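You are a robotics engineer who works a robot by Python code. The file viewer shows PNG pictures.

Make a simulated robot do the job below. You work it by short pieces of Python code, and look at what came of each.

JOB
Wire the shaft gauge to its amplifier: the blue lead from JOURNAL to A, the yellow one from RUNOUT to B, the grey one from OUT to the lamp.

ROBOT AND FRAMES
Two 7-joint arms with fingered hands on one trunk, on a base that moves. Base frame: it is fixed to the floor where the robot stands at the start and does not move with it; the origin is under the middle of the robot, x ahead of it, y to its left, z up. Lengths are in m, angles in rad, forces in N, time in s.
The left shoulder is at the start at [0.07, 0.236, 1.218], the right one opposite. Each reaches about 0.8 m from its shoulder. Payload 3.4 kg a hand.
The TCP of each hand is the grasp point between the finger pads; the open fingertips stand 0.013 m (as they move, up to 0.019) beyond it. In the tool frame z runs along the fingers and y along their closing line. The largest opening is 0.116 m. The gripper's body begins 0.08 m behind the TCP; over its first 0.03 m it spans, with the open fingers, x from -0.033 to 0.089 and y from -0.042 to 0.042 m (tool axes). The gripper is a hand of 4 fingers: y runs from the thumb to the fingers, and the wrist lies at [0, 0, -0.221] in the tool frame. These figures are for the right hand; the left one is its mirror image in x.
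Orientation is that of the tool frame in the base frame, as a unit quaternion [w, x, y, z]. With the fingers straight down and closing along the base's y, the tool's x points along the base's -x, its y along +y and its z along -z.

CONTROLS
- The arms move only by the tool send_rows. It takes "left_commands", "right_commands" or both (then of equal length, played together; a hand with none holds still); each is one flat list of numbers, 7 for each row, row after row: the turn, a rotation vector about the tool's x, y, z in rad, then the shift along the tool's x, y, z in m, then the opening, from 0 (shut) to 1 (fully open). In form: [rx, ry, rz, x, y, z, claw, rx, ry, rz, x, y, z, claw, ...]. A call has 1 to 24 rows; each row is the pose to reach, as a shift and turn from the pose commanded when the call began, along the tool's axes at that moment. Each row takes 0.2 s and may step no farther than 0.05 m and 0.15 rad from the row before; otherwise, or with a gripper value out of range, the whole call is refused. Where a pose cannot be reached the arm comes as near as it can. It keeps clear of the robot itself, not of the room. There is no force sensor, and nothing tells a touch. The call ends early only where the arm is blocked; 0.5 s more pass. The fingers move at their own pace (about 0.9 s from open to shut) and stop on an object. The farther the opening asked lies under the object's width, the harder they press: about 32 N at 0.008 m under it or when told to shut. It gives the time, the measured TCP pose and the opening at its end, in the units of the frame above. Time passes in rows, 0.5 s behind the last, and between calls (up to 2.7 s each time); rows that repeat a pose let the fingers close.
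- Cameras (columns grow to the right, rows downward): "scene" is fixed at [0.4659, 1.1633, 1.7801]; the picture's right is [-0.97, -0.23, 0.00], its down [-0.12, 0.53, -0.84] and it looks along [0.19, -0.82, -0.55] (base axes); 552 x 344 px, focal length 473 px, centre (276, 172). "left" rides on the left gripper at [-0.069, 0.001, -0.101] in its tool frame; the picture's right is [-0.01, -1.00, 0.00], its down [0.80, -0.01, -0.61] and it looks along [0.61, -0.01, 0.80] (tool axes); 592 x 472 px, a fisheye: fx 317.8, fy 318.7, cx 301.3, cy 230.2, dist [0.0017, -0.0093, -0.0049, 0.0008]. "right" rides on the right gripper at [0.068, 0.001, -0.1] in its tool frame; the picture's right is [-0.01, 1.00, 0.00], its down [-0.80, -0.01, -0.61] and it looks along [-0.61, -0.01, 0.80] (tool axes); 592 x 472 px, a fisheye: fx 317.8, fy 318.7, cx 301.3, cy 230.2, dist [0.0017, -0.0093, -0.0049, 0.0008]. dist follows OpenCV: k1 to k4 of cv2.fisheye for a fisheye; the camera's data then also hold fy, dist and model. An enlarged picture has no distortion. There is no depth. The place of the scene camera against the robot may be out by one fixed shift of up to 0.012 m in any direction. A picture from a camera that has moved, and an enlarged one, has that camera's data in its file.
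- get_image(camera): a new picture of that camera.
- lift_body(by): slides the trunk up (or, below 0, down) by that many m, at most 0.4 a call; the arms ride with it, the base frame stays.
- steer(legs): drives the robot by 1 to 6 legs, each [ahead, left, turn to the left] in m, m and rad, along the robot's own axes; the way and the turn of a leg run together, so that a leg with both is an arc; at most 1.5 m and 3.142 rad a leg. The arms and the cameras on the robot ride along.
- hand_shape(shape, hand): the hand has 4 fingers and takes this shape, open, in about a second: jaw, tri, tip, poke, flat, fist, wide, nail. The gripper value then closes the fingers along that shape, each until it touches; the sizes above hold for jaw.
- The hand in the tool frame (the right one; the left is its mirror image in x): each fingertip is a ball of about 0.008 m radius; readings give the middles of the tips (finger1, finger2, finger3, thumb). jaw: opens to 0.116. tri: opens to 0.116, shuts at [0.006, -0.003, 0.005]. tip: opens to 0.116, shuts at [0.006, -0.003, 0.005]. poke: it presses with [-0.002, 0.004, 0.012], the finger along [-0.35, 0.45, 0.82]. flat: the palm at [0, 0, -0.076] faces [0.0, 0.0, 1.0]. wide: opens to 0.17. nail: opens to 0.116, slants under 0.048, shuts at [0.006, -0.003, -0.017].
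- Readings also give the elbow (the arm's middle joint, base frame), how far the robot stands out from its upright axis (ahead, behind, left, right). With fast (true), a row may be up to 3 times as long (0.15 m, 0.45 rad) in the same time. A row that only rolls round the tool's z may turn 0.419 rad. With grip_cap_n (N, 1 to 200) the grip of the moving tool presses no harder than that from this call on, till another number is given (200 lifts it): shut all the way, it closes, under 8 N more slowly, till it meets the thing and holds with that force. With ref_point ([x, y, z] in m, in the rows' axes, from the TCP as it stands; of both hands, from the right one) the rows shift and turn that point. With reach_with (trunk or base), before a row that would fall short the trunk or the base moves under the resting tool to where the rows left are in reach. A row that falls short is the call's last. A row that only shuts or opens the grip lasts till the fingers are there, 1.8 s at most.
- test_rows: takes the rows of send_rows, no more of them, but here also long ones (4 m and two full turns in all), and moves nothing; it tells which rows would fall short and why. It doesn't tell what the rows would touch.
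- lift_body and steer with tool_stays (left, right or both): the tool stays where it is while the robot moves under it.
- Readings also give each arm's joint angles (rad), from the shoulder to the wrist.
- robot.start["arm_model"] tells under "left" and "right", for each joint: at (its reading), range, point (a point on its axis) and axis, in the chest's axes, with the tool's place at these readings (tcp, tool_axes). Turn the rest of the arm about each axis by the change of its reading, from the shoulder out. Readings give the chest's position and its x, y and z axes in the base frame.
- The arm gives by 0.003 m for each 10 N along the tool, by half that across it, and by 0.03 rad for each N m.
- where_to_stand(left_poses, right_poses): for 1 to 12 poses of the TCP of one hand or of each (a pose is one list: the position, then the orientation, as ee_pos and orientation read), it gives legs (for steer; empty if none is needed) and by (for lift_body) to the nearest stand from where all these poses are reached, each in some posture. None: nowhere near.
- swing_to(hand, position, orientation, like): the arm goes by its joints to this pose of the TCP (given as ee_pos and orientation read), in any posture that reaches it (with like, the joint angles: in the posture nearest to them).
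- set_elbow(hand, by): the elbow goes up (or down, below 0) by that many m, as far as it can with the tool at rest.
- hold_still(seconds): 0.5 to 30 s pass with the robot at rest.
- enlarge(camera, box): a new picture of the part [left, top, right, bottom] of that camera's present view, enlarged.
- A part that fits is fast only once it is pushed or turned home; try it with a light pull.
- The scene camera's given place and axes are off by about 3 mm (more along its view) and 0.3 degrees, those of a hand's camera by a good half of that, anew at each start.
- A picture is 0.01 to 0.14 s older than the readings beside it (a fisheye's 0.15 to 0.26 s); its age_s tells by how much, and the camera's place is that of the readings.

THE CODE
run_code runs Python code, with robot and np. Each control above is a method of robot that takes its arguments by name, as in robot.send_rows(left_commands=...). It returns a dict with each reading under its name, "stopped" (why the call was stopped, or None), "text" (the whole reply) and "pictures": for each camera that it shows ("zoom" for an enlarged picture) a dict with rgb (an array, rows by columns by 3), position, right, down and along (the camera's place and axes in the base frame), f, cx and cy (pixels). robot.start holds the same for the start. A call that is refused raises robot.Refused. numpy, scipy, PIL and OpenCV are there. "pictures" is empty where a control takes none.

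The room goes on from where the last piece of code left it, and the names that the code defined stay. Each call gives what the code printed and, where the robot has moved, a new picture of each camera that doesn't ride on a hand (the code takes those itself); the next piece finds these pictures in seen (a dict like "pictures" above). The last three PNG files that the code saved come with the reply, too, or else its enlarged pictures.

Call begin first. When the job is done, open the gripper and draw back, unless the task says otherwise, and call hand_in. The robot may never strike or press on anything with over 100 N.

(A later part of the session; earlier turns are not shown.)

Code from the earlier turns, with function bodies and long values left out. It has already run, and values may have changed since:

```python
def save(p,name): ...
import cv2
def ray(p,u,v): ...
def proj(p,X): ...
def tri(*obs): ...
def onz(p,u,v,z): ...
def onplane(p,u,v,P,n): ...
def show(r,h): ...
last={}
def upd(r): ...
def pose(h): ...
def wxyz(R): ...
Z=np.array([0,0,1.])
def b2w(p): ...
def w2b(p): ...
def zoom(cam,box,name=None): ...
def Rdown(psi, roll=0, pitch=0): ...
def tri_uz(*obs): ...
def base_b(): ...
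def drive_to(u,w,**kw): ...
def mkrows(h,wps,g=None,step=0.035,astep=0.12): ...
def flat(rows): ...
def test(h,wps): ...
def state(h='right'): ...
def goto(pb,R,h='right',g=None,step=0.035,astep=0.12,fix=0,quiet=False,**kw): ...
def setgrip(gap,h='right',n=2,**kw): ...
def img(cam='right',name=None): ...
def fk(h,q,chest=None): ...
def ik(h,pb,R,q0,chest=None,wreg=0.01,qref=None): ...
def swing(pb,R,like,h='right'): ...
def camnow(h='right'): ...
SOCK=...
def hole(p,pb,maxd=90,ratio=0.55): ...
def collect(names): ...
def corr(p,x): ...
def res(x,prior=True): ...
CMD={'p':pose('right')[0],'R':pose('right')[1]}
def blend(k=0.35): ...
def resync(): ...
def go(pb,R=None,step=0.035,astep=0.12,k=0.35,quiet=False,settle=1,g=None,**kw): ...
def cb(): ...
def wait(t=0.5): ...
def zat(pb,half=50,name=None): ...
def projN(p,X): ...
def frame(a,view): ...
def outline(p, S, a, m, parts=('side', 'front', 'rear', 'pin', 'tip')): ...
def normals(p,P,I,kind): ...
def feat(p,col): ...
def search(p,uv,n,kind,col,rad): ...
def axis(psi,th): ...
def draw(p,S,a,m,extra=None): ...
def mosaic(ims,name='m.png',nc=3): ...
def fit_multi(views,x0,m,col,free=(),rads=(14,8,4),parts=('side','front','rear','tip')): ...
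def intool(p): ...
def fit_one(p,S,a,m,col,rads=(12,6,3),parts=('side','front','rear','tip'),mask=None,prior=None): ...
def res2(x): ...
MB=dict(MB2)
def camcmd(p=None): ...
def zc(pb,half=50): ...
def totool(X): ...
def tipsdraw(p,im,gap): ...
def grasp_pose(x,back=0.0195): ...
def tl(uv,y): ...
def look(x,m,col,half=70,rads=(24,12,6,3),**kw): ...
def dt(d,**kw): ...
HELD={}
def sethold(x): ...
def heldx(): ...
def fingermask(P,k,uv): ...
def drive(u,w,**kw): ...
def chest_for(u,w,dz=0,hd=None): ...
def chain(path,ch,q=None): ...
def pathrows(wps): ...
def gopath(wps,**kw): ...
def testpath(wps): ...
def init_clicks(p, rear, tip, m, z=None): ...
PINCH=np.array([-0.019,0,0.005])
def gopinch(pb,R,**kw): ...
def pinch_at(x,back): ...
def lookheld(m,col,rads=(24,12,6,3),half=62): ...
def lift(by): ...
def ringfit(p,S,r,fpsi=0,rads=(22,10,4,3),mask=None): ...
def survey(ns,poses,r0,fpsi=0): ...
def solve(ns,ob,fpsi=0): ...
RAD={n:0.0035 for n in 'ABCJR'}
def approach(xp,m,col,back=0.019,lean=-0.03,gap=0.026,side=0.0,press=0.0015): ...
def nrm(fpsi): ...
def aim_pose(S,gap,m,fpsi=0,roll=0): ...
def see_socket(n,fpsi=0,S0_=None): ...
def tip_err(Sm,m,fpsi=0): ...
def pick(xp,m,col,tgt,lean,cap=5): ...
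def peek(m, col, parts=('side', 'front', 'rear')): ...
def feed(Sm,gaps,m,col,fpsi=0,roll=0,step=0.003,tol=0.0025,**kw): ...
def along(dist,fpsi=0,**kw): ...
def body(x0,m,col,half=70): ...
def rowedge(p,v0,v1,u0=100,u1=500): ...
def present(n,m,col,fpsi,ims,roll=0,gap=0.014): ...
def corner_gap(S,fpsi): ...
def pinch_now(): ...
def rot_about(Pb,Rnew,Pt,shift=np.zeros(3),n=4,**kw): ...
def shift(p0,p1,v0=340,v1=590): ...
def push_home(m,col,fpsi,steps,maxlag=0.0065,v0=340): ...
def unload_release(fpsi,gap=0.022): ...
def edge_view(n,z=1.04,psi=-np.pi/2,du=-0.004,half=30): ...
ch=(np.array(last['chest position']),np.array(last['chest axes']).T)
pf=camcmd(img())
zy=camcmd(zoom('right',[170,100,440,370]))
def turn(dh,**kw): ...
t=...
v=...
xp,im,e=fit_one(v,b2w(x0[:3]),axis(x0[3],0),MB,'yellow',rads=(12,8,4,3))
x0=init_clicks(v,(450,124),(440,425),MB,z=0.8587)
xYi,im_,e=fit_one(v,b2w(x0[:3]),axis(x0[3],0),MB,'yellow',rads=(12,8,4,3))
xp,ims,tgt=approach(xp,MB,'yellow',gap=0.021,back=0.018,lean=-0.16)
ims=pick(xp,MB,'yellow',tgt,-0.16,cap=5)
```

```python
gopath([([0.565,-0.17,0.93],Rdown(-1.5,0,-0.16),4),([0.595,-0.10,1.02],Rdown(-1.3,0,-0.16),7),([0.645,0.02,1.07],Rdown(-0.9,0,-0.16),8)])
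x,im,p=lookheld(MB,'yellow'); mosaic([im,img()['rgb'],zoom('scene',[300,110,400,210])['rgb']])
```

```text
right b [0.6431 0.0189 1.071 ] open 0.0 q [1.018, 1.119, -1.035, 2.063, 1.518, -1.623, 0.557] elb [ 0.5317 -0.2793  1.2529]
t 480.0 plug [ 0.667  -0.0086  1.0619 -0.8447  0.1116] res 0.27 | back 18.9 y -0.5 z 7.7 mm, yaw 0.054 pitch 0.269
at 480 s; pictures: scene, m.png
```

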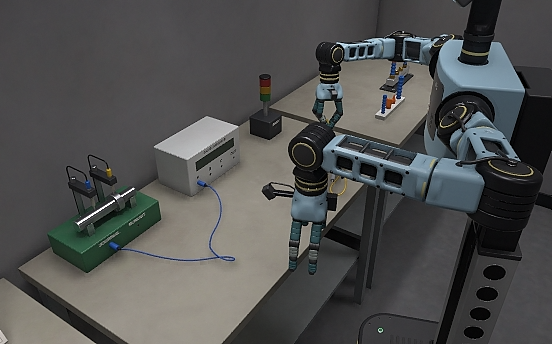

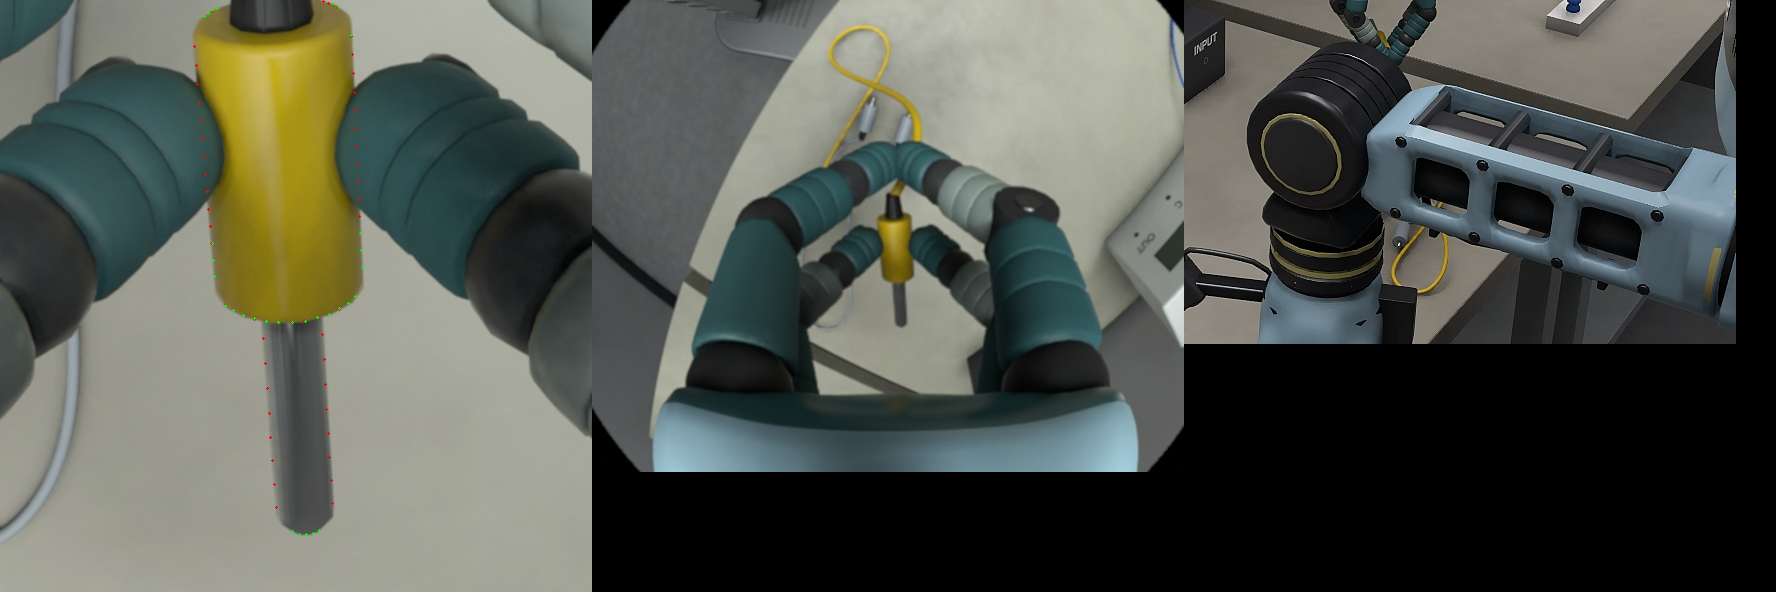

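```python
gopath([([0.70,0.13,0.97],Rdown(0.0,0,-0.2),7),([0.745,0.20,0.895],Rdown(0.75,0,-0.26),6)])
x,im,p=lookheld(MB,'yellow')
def setdown(Pb,psi,gap=0.026):
    pit=-np.arcsin(-HELD['a'][2]); R=Rdown(psi-np.arcsin(HELD['a'][1]),0,pit)
    go(np.array([Pb[0],Pb[1],0.8605])-w2b(R.apply(HELD['P'])),R,step=0.008,k=0,quiet=True); xh=heldx()
    setgrip(gap,n=3,grip_cap_n=4); go(cb()+[0,0,0.05],step=0.015,quiet=True); return xh
xh=setdown([0.765,0.22],0.85)
go([0.70,0.16,1.05],Rdown(-0.9),g=1.0,grip_cap_n=200); go([0.66,0.14,1.12],Rdown(-1.57)); wait()
pf=camcmd(img()); mosaic([im,pf['rgb'],zoom('scene',[220,120,400,240])['rgb']])
```

```text
off the command by [ -8.9013 -12.8824  17.1   ] 0.1669665984992358
right b [0.7361 0.1871 0.9121] open 0.0 q [1.201, -0.14, -1.356, 0.227, 1.258, -1.513, -1.429] elb [0.5461 0.0423 1.2255]
t 483.2 plug [0.7654 0.2069 0.9004 0.6345 0.003 ] res 0.46 | back 18.7 y -0.5 z 7.4 mm, yaw 0.050 pitch 0.243
open 0.026 [[0.0197, 0.0211, 0.0057], [-0.0196, 0.0209, 0.0043], [-0.0191, -0.0213, 0.0041], [0.019, -0.0211, 0.0044]]
off the command by [-17.3648 -21.6754  37.7485] 0.2095496665891844
at [0.6986 0.1576 1.0493] err mm [-1.4 -2.4 -0.7] rot [ 0.004  0.005 -0.001] open 0.115
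at [0.6593 0.1373 1.1204] err mm [-0.7 -2.7  0.4] rot [ 0.    -0.003  0.004] open 0.115
at 493 s; pictures: scene, m.png
```

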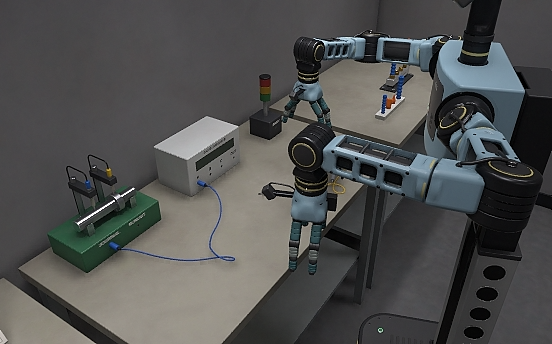

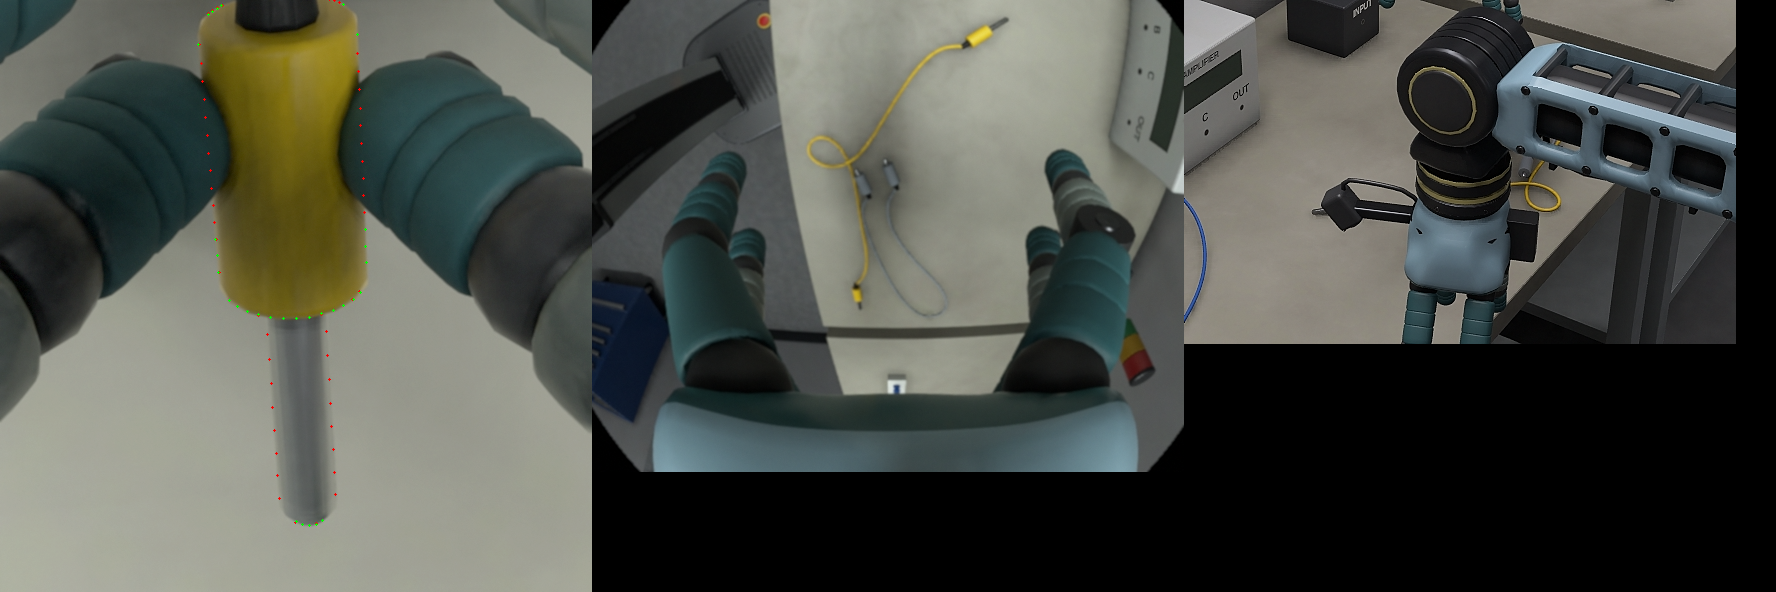

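```python
def upd(r):
    for k,v in r.items():
        if k not in('pictures','text'): last[k]=v
    if r.get('stopped'): print('STOPPED:',r['stopped'])
    for ln in r.get('text','').split('\n'):
        if 'short' in ln or 'block' in ln or 'bump' in ln: print('NOTE:',ln); r['stopped']=r.get('stopped') or ln
    return r
for n,uv in dict(Yo_sh=(397,31),Yo_rear=(370,46),pig=(233,150),cross=(259,163),Yi=(266,298),Go=(271,183),Gi=(299,172)).items(): print(n,w2b(onz(pf,*uv,0.857)))
XYo=init_clicks(pf,(370,46),(413,21),MB,z=0.8587); print(XYo)
go([0.66,0.0,1.10],Rdown(-1.57)); drive(0.215,0.09,tool_stays='right'); lift(-0.09); state()
plan=[([0.60,-0.16,0.94],Rdown(-1.52,0,-0.16),3),([0.593,-0.18,0.866],Rdown(-1.52,0,-0.16),2),([0.62,-0.15,0.94],Rdown(-1.4,0,-0.16),2),([0.70,-0.04,0.99],Rdown(-0.8,0,-0.16),3),([0.79,0.08,0.92],Rdown(-0.1,0,-0.22),3),([0.81,0.09,0.866],Rdown(0,0,-0.28),2)]
t=testpath(plan); print(t)
if t.startswith('every'):
    go([0.595,-0.17,0.93],Rdown(-1.52,0,-0.1)); wait()
    xp,im,p=look(xYi,MB,'yellow',rads=(40,20,8,3)); mosaic([im,img()['rgb']])
```

```text
Yo_sh [0.7639 0.2022 0.857 ]
Yo_rear [0.734  0.1817 0.857 ]
pig [0.573  0.0552 0.857 ]
cross [0.6044 0.0361 0.857 ]
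Yi [ 0.5935 -0.2181  0.857 ]
Go [0.6179 0.007  0.857 ]
Gi [0.6545 0.0224 0.857 ]
[0.7598 0.2008 0.8587 0.6292 0.    ]
at [ 0.6583 -0.0027  1.0998] err mm [-1.7 -2.7 -0.2] rot [0.006 0.001 0.004] open 0.115
base [0.2087 0.0927 0.348 ] cmd-meas mm [ 1.7805  3.0576 -0.67  ]
right b [ 0.6573 -0.0035  1.0108] open 0.115 q [1.208, 1.18, -1.155, 2.196, 1.506, -1.707, 1.328] elb [ 0.5585 -0.2901  1.1906]
every row is in reach
right fingertips at the last pose, as now bent (base frame): [[0.796, -0.127, 0.866], [0.831, -0.138, 0.856], [0.785, -0.263, 0.856], [0.751, -0.251, 0.866]]
at [ 0.5955 -0.1734  0.9285] err mm [ 0.5 -3.4 -1.5] rot [-0.006 -0.    -0.   ] open 0.115
plug [ 0.5951 -0.2163  0.8604 -1.5217  0.0006] res 0.12 | tool mm [-51.6  -2.4  64.3] axis [-0.995 -0.002 -0.098]
at 501 s; pictures: scene, m.png
```

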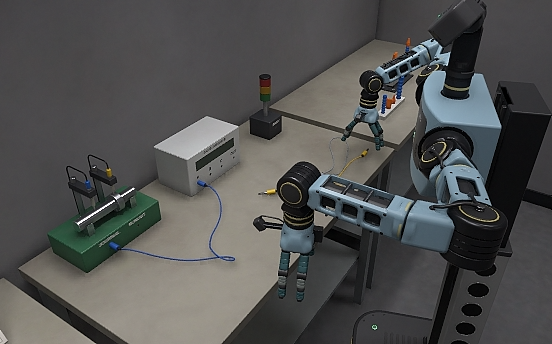

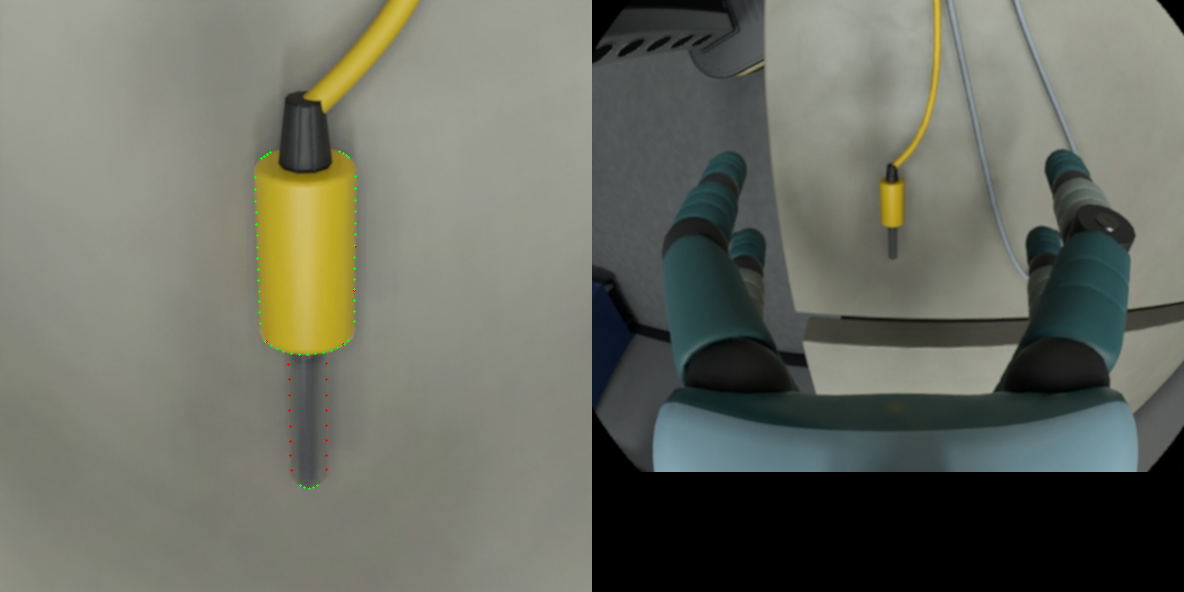

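```python
xp,ims,tgt=approach(xp,MB,'yellow',gap=0.021,back=0.018,lean=-0.16)
ims=pick(xp,MB,'yellow',tgt,-0.16,cap=6)
if HELD['e']<0.7 and abs(HELD['P'][2]-0.005)<0.002:
    r=gopath([(a,b,n) for (a,b,_),n in zip(plan[2:5],(4,7,8))])
    x,im,p=lookheld(MB,'yellow'); ims.append(im)
    if not r['stopped']:
        xh=setdown([0.825,0.09],0.0)
        go([0.72,0.10,1.03],Rdown(-0.6),g=1.0,grip_cap_n=200); go([0.68,0.14,1.08],Rdown(-1.57)); wait()
pf=camcmd(img()); mosaic(ims[2:]+[pf['rgb']])
```

```text
open 0.0195 [[0.0188, 0.0181, 0.0053], [-0.019, 0.0181, 0.0052], [-0.0187, -0.0182, 0.0052], [0.0194, -0.018, 0.0047]]
plug [ 0.5949 -0.2182  0.8594 -1.5234 -0.0023] res 0.23 | tool mm [-42.2  -0.4  21.7] axis [-0.988 -0.002 -0.156]
plug [ 0.5945 -0.218   0.8591 -1.5249 -0.0053] res 0.33 | tool mm [-37.8  -0.3   9.2] axis [-0.988 -0.003 -0.153]
plug [ 0.5939 -0.2184  0.8575 -1.5268 -0.0071] res 0.37 | tool mm [-37.2  -0.6   2.5] axis [-0.988 -0.002 -0.152]
open 0.0013 [[0.0187, 0.0073, 0.0037], [-0.0191, 0.0127, 0.0051], [-0.0186, -0.0134, 0.0042], [0.0188, -0.0034, 0.0039]]
plug [ 0.5938 -0.2186  0.8572 -1.5233 -0.0057] res 0.35 | tool mm [-37.5  -0.7   2.8] axis [-0.988  0.002 -0.154]
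t 511.5 plug [ 0.5941 -0.2182  0.8735 -1.521  -0.0045] res 0.38 | back 18.8 y -0.8 z 5.9 mm, yaw 0.002 pitch 0.155
right b [0.791  0.0804 0.9218] open 0.0012 q [1.258, 0.572, -1.302, 1.134, 1.477, -1.665, -0.585] elb [ 0.6221 -0.1423  1.1563]
t 515.8 plug [ 0.8267  0.0758  0.9096 -0.0967 -0.0178] res 0.54 | back 19.5 y -0.8 z 7.0 mm, yaw 0.004 pitch 0.201
open 0.0248 [[0.0194, 0.0213, 0.0051], [-0.0187, 0.021, 0.0044], [-0.0185, -0.0204, 0.0053], [0.0191, -0.021, 0.0053]]
at [0.7188 0.1002 1.0301] err mm [-1.2  0.2  0.1] rot [ 0.002 -0.    -0.003] open 0.1161
at [0.6812 0.1393 1.0801] err mm [ 1.2 -0.7  0.1] rot [-0.002  0.004 -0.005] open 0.1161
at 526 s; pictures: scene, m.png
```

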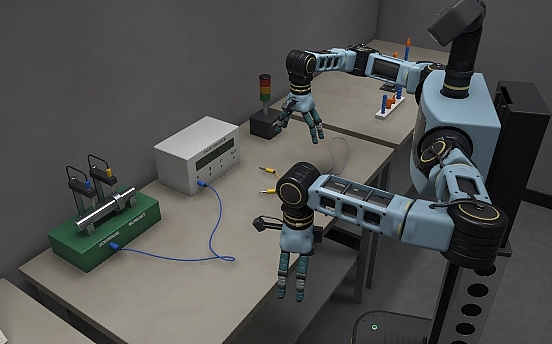

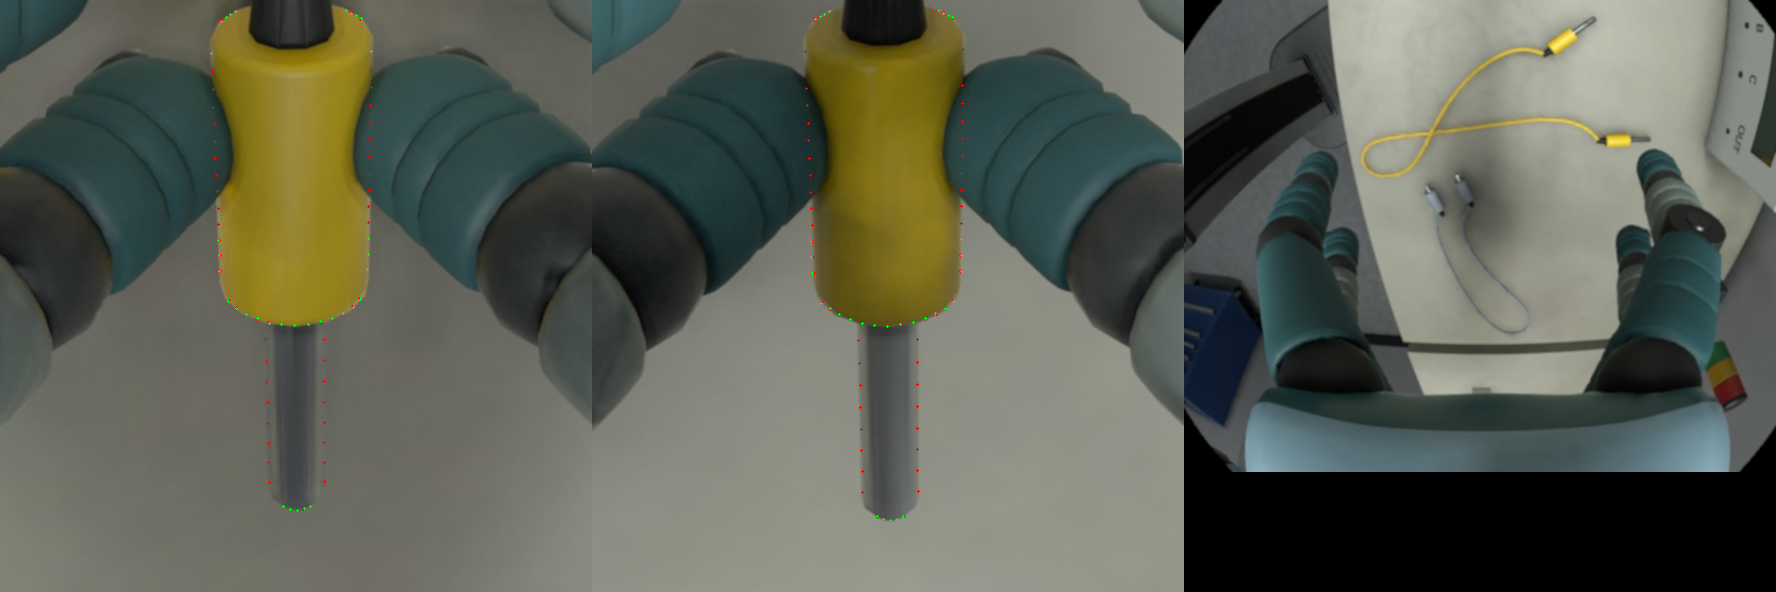

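```python
XYo=init_clicks(pf,(1545-1184,55),(1594-1184,20),MB,z=0.8587); XYi=init_clicks(pf,(1598-1184,141),(1648-1184,139),MB,z=0.8587); print(XYo,XYi)
go([0.68,0.14,1.08],Rdown(-0.3)); lift(0.04)
drive(0.19,0.16); turn(1.047-base_b()[2]); drive(0.205,0.42); state()
go([0.80,0.52,1.02],Rdown(0))
ob=survey(['R'],[([0.86,0.58,0.97],Rdown(0)),([0.87,0.57,0.92],Rdown(0)),([0.87,0.53,0.93],Rdown(0)),([0.88,0.62,0.95],Rdown(0))],RAD)
for n,p,h,vi in ob:
    o=p['position']; C=b2w(h['C']); print(w2b(o+(C-o)*RAD['R']/h['r']), h['C'])
state()
plan=[([0.76,0.30,1.0],Rdown(0.5),3),([0.73,0.18,0.93],Rdown(0.6),2),([0.73,0.18,0.864],Rdown(0.6,0,-0.03),2),([0.75,0.25,0.93],Rdown(0.7),2),([0.80,0.48,0.93],Rdown(0.5),3),([0.86,0.58,0.896],Rdown(0),2),([0.93,0.58,0.896],Rdown(0,0,-0.1),2)]
print(testpath(plan))
mosaic([ob[0][1]['rgb'],img()['rgb']])
```

```text
[0.7647 0.1987 0.8587 0.7108 0.    ] [0.8389 0.0886 0.8587 0.1138 0.    ]
at [0.6792 0.14   1.0798] err mm [-0.8  0.  -0.2] rot [-0.002 -0.002  0.004] open 0.1161
base [0.1897 0.153  0.345 ] cmd-meas mm [ 1.8244 -6.3373 -1.361 ]
off the command by [-1.8244  6.3373  1.361 ] 0.007773957625319872
base [0.1914 0.157  1.049 ]
base [0.2063 0.4257 1.052 ] cmd-meas mm [-1.8336  1.6558  0.08  ]
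right b [0.6763 0.4722 1.1207] open 0.1161 q [1.466, 1.953, -1.171, 2.412, 1.824, -1.731, 0.267] elb [0.6362 0.1708 1.2829]
at [0.7987 0.5208 1.0215] err mm [-1.3  0.8  1.5] rot [-0.001 -0.006 -0.001] open 0.1161
[0.9627 0.5816 0.8904] [0.963  0.5816 0.8901]
[0.9622 0.5824 0.8913] [0.963  0.5825 0.8906]
[0.9636 0.5804 0.8901] [0.963  0.5802 0.8906]
[0.9628 0.5798 0.8913] [0.963  0.5798 0.8911]
right b [0.8793 0.6213 0.9497] open 0.1161 q [1.241, 1.152, -1.4, 1.218, 1.492, -1.398, -0.461] elb [0.7189 0.3672 1.224 ]
every row is in reach
right fingertips at the last pose, as now bent (base frame): [[1.078, 0.291, 0.892], [1.114, 0.277, 0.888], [1.068, 0.154, 0.888], [1.032, 0.167, 0.892]]
at 550 s; pictures: scene, m.png
```

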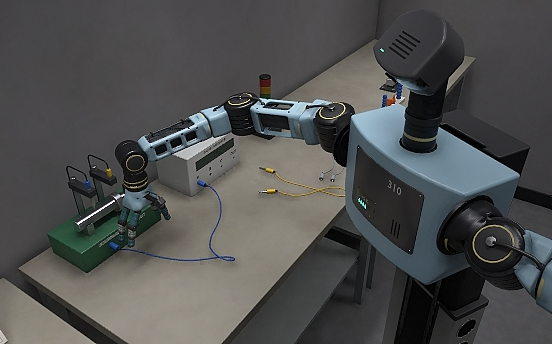

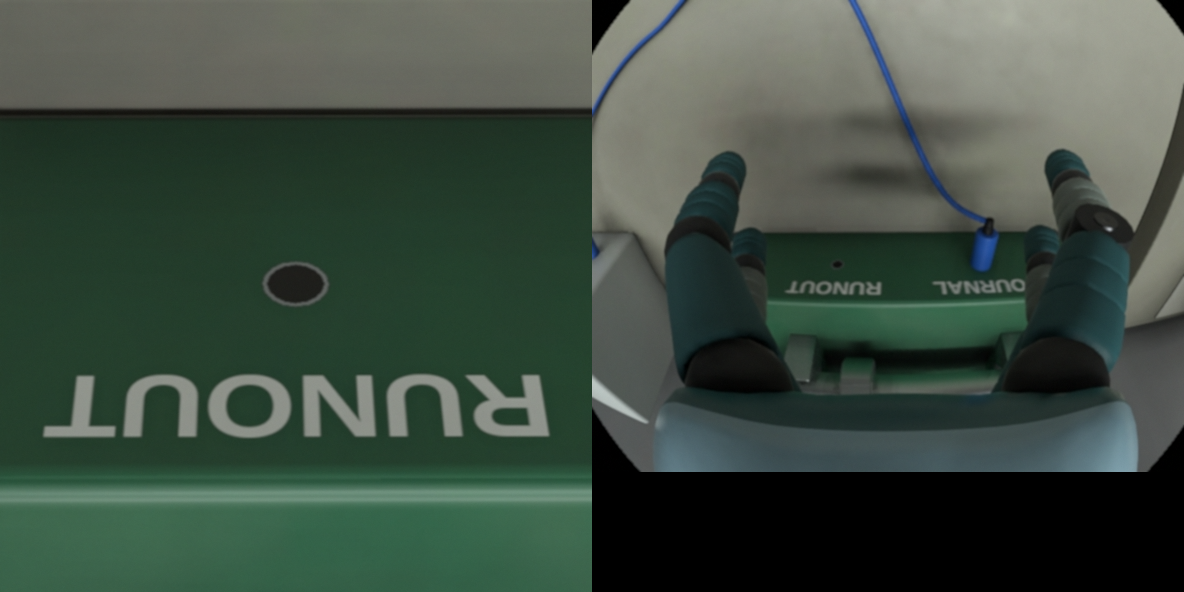

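```python
SOCK['R']=np.array([0.9629,0.5812,0.8910])
go([0.78,0.40,1.0],Rdown(0.3)); go([0.735,0.175,0.93],Rdown(0.7)); wait(); state()
xp,im,p=look(XYo,MB,'yellow',rads=(40,20,8,3)); mosaic([im,img()['rgb']])
```

```text
at [0.7803 0.4014 0.9978] err mm [ 0.3  1.4 -2.2] rot [ 0.001 -0.002 -0.005] open 0.1161
at [0.7349 0.1748 0.9294] err mm [-0.1 -0.2 -0.6] rot [ 0.     0.    -0.003] open 0.1161
right b [0.7347 0.1748 0.9294] open 0.1161 q [1.101, 2.515, -1.934, 1.979, 1.719, -0.845, -1.883] elb [0.5114 0.1139 1.3511]
plug [0.7661 0.2007 0.8595 0.7171 0.0006] res 0.18 | tool mm [-40.4  -0.3  70.3] axis [-1.     0.018 -0.001]
at 556 s; pictures: scene, m.png
```

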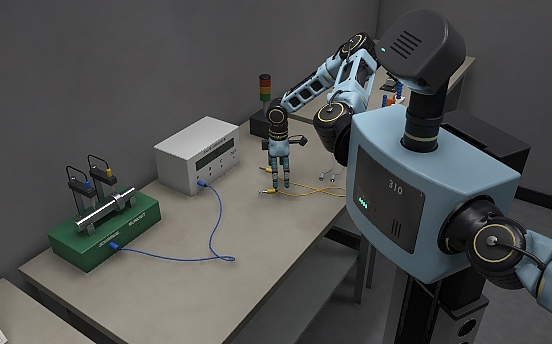

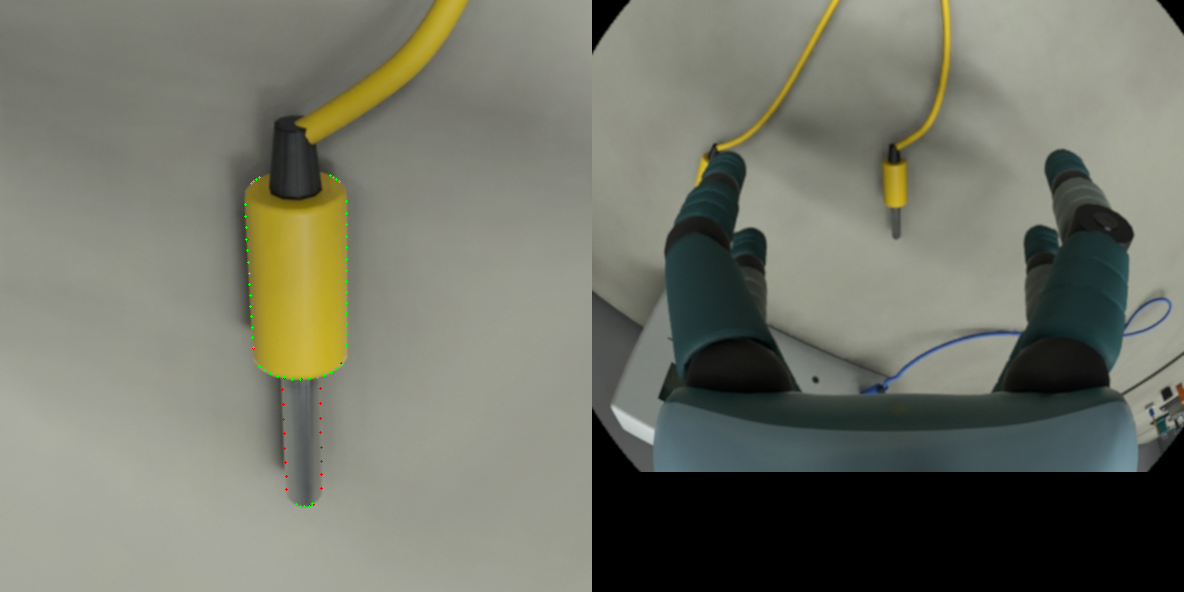

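```python
xp,ims,tgt=approach(xp,MB,'yellow',gap=0.020,back=0.020,lean=-0.08)
ims=pick(xp,MB,'yellow',tgt,-0.08,cap=6)
if HELD['e']<0.7 and abs(HELD['P'][2]-0.005)<0.002:
    r=gopath([([0.755,0.25,0.91],Rdown(0.8,0,-0.08),5),([0.78,0.42,0.91],Rdown(0.7,0,-0.08),9),([0.81,0.55,0.905],Rdown(0.3,0,-0.08),8)])
    x,im,p=lookheld(MB,'yellow'); ims.append(im)
mosaic(ims[1:]+[img()['rgb']],nc=2)
```

```text
open 0.0192 [[0.0191, 0.0182, 0.0057], [-0.018, 0.0181, 0.005], [-0.0186, -0.0181, 0.0055], [0.0185, -0.0179, 0.0044]]
plug [ 0.7664  0.1998  0.8597  0.7139 -0.0028] res 0.3 | tool mm [-40.3  -0.9  22.6] axis [-0.997 -0.003 -0.077]
plug [ 0.7665  0.1999  0.8599  0.7113 -0.0068] res 0.37 | tool mm [-39.6   0.2  10.3] axis [-0.997 -0.002 -0.074]
plug [ 0.766   0.1993  0.8588  0.7095 -0.0072] res 0.28 | tool mm [-38.1  -0.1   3.3] axis [-0.997 -0.002 -0.073]
open 0.0002 [[0.0187, 0.0056, 0.0049], [-0.0195, 0.0127, 0.0041], [-0.0195, -0.0136, 0.0035], [0.0185, -0.0053, 0.0049]]
plug [ 0.7663  0.1995  0.859   0.7087 -0.0051] res 0.33 | tool mm [-38.6  -0.1   3.2] axis [-0.997 -0.003 -0.075]
t 566.1 plug [ 0.7666  0.1996  0.8742  0.7103 -0.0134] res 0.34 | back 19.7 y -0.1 z 4.8 mm, yaw -0.003 pitch 0.067
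right b [0.8093 0.5498 0.9062] open 0.0004 q [1.033, 1.417, -1.388, 1.614, 1.536, -1.271, -0.637] elb [0.7087 0.2905 1.2306]
t 571.7 plug [ 0.8464  0.561   0.8985  0.2999 -0.018 ] res 0.45 | back 19.9 y -0.3 z 5.3 mm, yaw -0.002 pitch 0.060
at 572 s; pictures: scene, m.png
```

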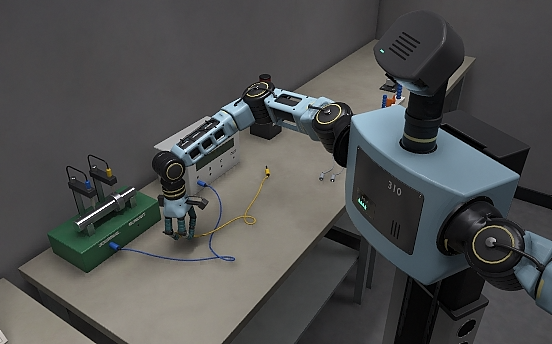

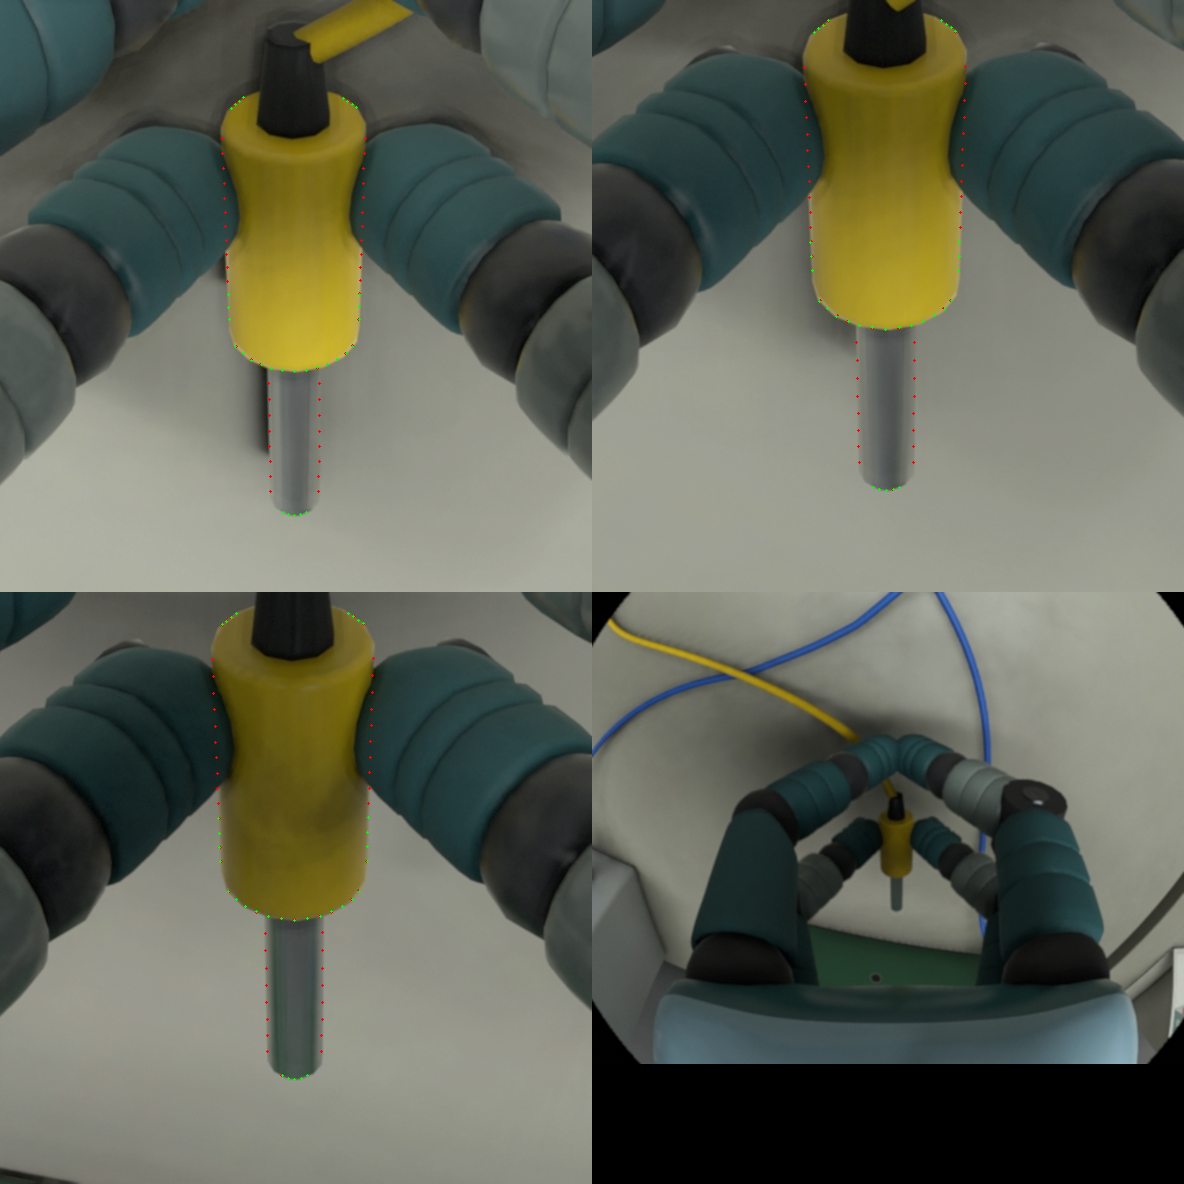

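```python
ims=[]; Sm=present('R',MB,'yellow',0.0,ims)
if np.linalg.norm(Sm-SOCK['R'])<0.003 and HELD['e']<0.7:
    ims+=feed(Sm,[0.003,-0.003,-0.010,-0.017],MB,'yellow')
mosaic(ims)
```

```text
at [0.8352 0.5797 0.8972] err mm [ 0.3 -1.7 -0.2] rot [ 0.001  0.003 -0.003] open 0.0004
t 573.3 plug [ 0.8736  0.5806  0.8906 -0.0008 -0.0004] res 0.39 | back 20.0 y -0.2 z 5.5 mm, yaw -0.001 pitch 0.061
at [0.8827 0.5801 0.8963] err mm [ 1.9 -1.3 -1.4] rot [ 0.001  0.002 -0.003] open 0.0004
t 575.1 plug [ 0.92    0.5807  0.8906 -0.0005  0.0001] res 0.46 | back 19.9 y -0.2 z 5.4 mm, yaw -0.001 pitch 0.062
socket R [0.9625 0.5811 0.8914] vs map mm [-0.4 -0.1  0.4] depth map 178.7 size 177.3 n 48 rms 0.66
tip: gap 13.0 side -0.4 up -0.8 mm; yaw -0.001 pitch 0.000
gap 0.003 t 576.8 in hand: along -0.1 side 0.0 up 0.2 mm, dyaw -0.000 dpitch 0.001 res 0.50 | arm lag mm [0.7 0.8 0.4]
gap -0.003 t 578.2 in hand: along -0.4 side -0.1 up 0.2 mm, dyaw -0.003 dpitch -0.021 res 0.48 | arm lag mm [0.  1.2 0.2]
gap -0.01 t 579.6 in hand: along -0.6 side -0.3 up 0.4 mm, dyaw -0.015 dpitch -0.020 res 0.48 | arm lag mm [-0.3  0.6 -0.2]
gap -0.017 t 581.1 in hand: along -0.9 side -0.3 up 0.4 mm, dyaw -0.014 dpitch -0.023 res 0.49 | arm lag mm [-1.6  0.7  0.7]
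at 581 s; pictures: scene, m.png
```

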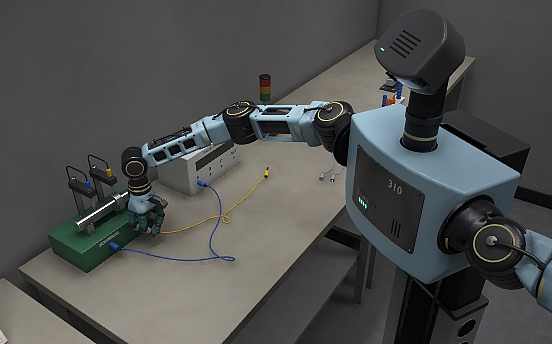

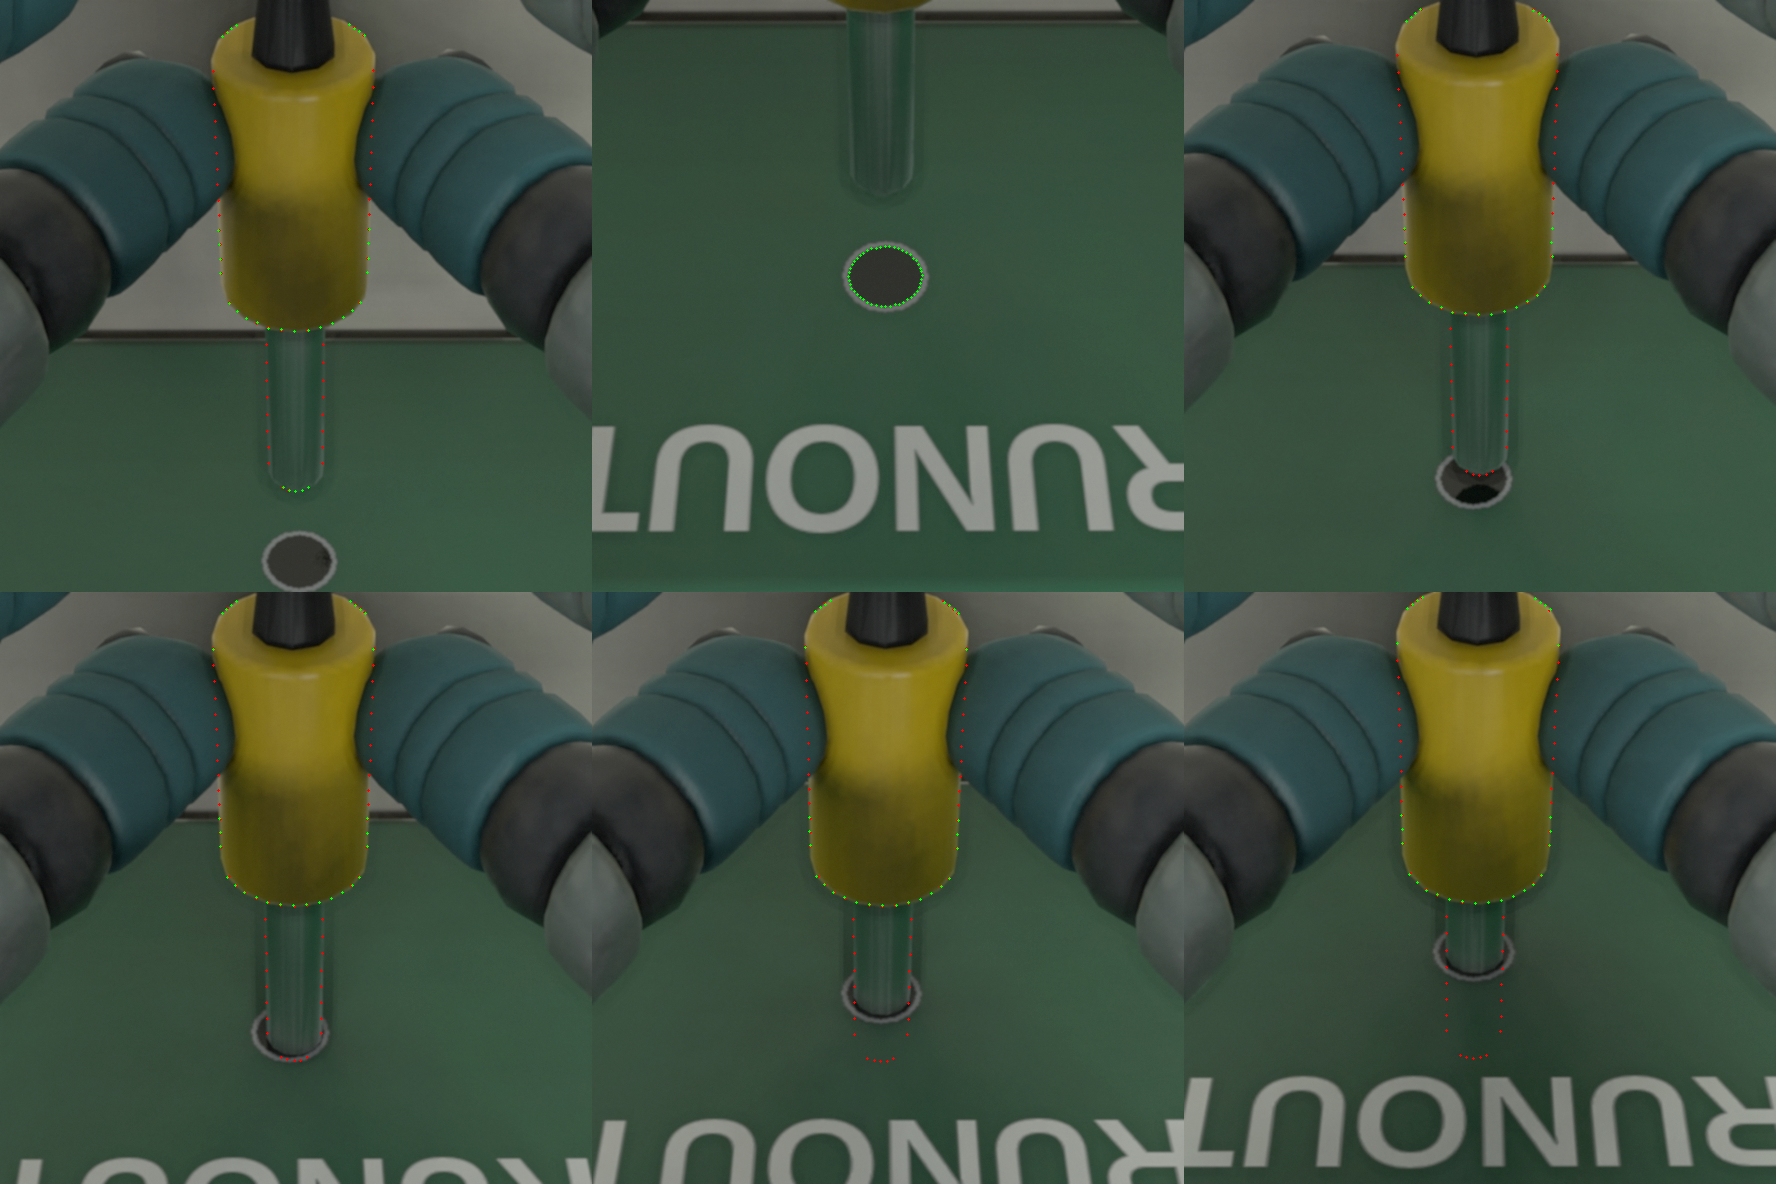

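```python
def regrip(Sm,m,col,fpsi,lean,back=0.022,cap=25):
    xa,im1,p=body(heldx()*[1,1,1,0,0]+[0,0,0,fpsi,0],m,col)
    setgrip(0.020,n=2,grip_cap_n=5); wait()
    xa,im2,p=body(xa,m,col)
    Pb=w2b(CMD['p']+CMD['R'].apply(PINCH)); a=w2b(nrm(fpsi)); Pn=Sm+a*((xa[:3]-Sm)@a-back); 
    l=np.cross(Z,a); Pn=Pn+l*((xa[:3]-Sm)@l)*0.7
    rot_about(Pb,Rdown(fpsi,0,lean),PINCH,shift=Pn-Pb,n=5); wait(); blend(0.3)
    xa,im3,p=body(xa,m,col)
    setgrip(0.006,n=2,grip_cap_n=cap); wait()
    xa,im4,p=body(xa,m,col); sethold(np.r_[xa[:3],fpsi,0])
    togo=(Sm-xa[:3])@a; print('to go %.1f mm'%(togo*1e3)); return togo,[im2,im3,im4]
togo,ims=regrip(Sm,MB,'yellow',0.0,0.03)
n=int((togo+0.003)/0.003)
ims+=push_home(MB,'yellow',0.0,[0.003]*n+[0.0015]*5,maxlag=0.007)
mosaic([cv2.resize(i,(400,400)) for i in ims],nc=4)
```

```text
t 581.1 plug [ 0.9494  0.5808  0.8916 -0.0149 -0.0024] res 0.44 tool mm [-38.3  -0.6   4.1] arm lag [-1.6  0.7  0.7]
open 0.019 [[0.0188, 0.0177, 0.0051], [-0.0187, 0.0179, 0.0032], [-0.0197, -0.0178, 0.0046], [0.0193, -0.018, 0.0047]]
t 582.7 plug [ 0.948   0.5804  0.8912 -0.008  -0.0032] res 0.46 tool mm [-36.9  -1.    4.6] arm lag [-0.4  1.4  0.6]
t 584.7 plug [ 0.9467  0.58    0.8911 -0.0099 -0.005 ] res 0.39 tool mm [-39.8  -0.7   6.1] arm lag [-0.   0.4  0.3]
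open 0.0069 [[0.019, 0.0105, 0.0042], [-0.019, 0.0125, 0.0056], [-0.0189, -0.0139, 0.0062], [0.0192, -0.0097, 0.0031]]
t 586.7 plug [ 0.9465  0.58    0.8905 -0.0093 -0.0041] res 0.35 tool mm [-39.5  -0.8   6.7] arm lag [-1.1  1.3  2. ]
to go 16.0 mm
t 586.7 in hand: along 0.2 side -0.0 up -0.3 mm, dyaw -0.011 dpitch -0.001 res 0.46 | arm lag mm [-1.1  1.3  2. ]
t 588.4 in hand: along -0.8 side 0.2 up 0.3 mm, dyaw -0.006 dpitch -0.012 res 0.44 | arm lag mm [-1.7  0.5  0.7]
   step 3.0 face moved px (4, -3, 0.99) shoulder u 0.9470
t 590.1 in hand: along -0.8 side 0.2 up -0.2 mm, dyaw -0.003 dpitch -0.003 res 0.43 | arm lag mm [-4.1  1.5  2. ]
   step 3.0 face moved px (12, -1, 0.99) shoulder u 0.9476
t 591.8 in hand: along -1.0 side 0.1 up -0.2 mm, dyaw -0.008 dpitch -0.001 res 0.47 | arm lag mm [-4.4  0.8  2.4]
   step 3.0 face moved px (9, 3, 0.99) shoulder u 0.9501
t 593.5 in hand: along -0.9 side 0.1 up -0.6 mm, dyaw -0.012 dpitch 0.012 res 0.48 | arm lag mm [-5.9  1.2  1.9]
   step 3.0 face moved px (15, 2, 0.98) shoulder u 0.9516
t 595.1 in hand: along -1.5 side -0.3 up -0.5 mm, dyaw -0.017 dpitch -0.009 res 0.50 | arm lag mm [-4.7  1.3  1.3]
   step 3.0 face moved px (23, 4, 0.97) shoulder u 0.9553
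t 596.6 in hand: along -1.3 side -0.1 up -0.8 mm, dyaw -0.017 dpitch 0.004 res 0.46 | arm lag mm [-6.   1.5  1.9]
   step 3.0 face moved px (16, -2, 0.98) shoulder u 0.9572
t 597.8 in hand: along -1.5 side -0.3 up -0.5 mm, dyaw -0.017 dpitch -0.005 res 0.48 | arm lag mm [-4.4  0.2  2.4]
   step 1.5 face moved px (21, 2, 0.95) shoulder u 0.9601
t 598.9 in hand: along -1.4 side -0.1 up -0.7 mm, dyaw -0.016 dpitch -0.005 res 0.47 | arm lag mm [-4.8  1.1  2.4]
   step 1.5 face moved px (7, -2, 0.99) shoulder u 0.9613
t 600.2 in hand: along -1.9 side -0.3 up -0.8 mm, dyaw -0.017 dpitch -0.017 res 0.50 | arm lag mm [-4.9  1.6  2.7]
   step 1.5 face moved px (8, 2, 0.99) shoulder u 0.9622
t 601.2 in hand: along -2.0 side -0.1 up -0.9 mm, dyaw -0.015 dpitch -0.007 res 0.50 | arm lag mm [-6.1  1.5  2.8]
   step 1.5 face moved px (2, -2, 1.0) shoulder u 0.9624
t 602.3 in hand: along -2.8 side -0.1 up -1.1 mm, dyaw -0.015 dpitch -0.007 res 0.41 | arm lag mm [-7.3  1.7  3.2]
   step 1.5 face moved px (7, -1, 0.99) shoulder u 0.9619
stop
at 602 s; pictures: scene, m.png
```

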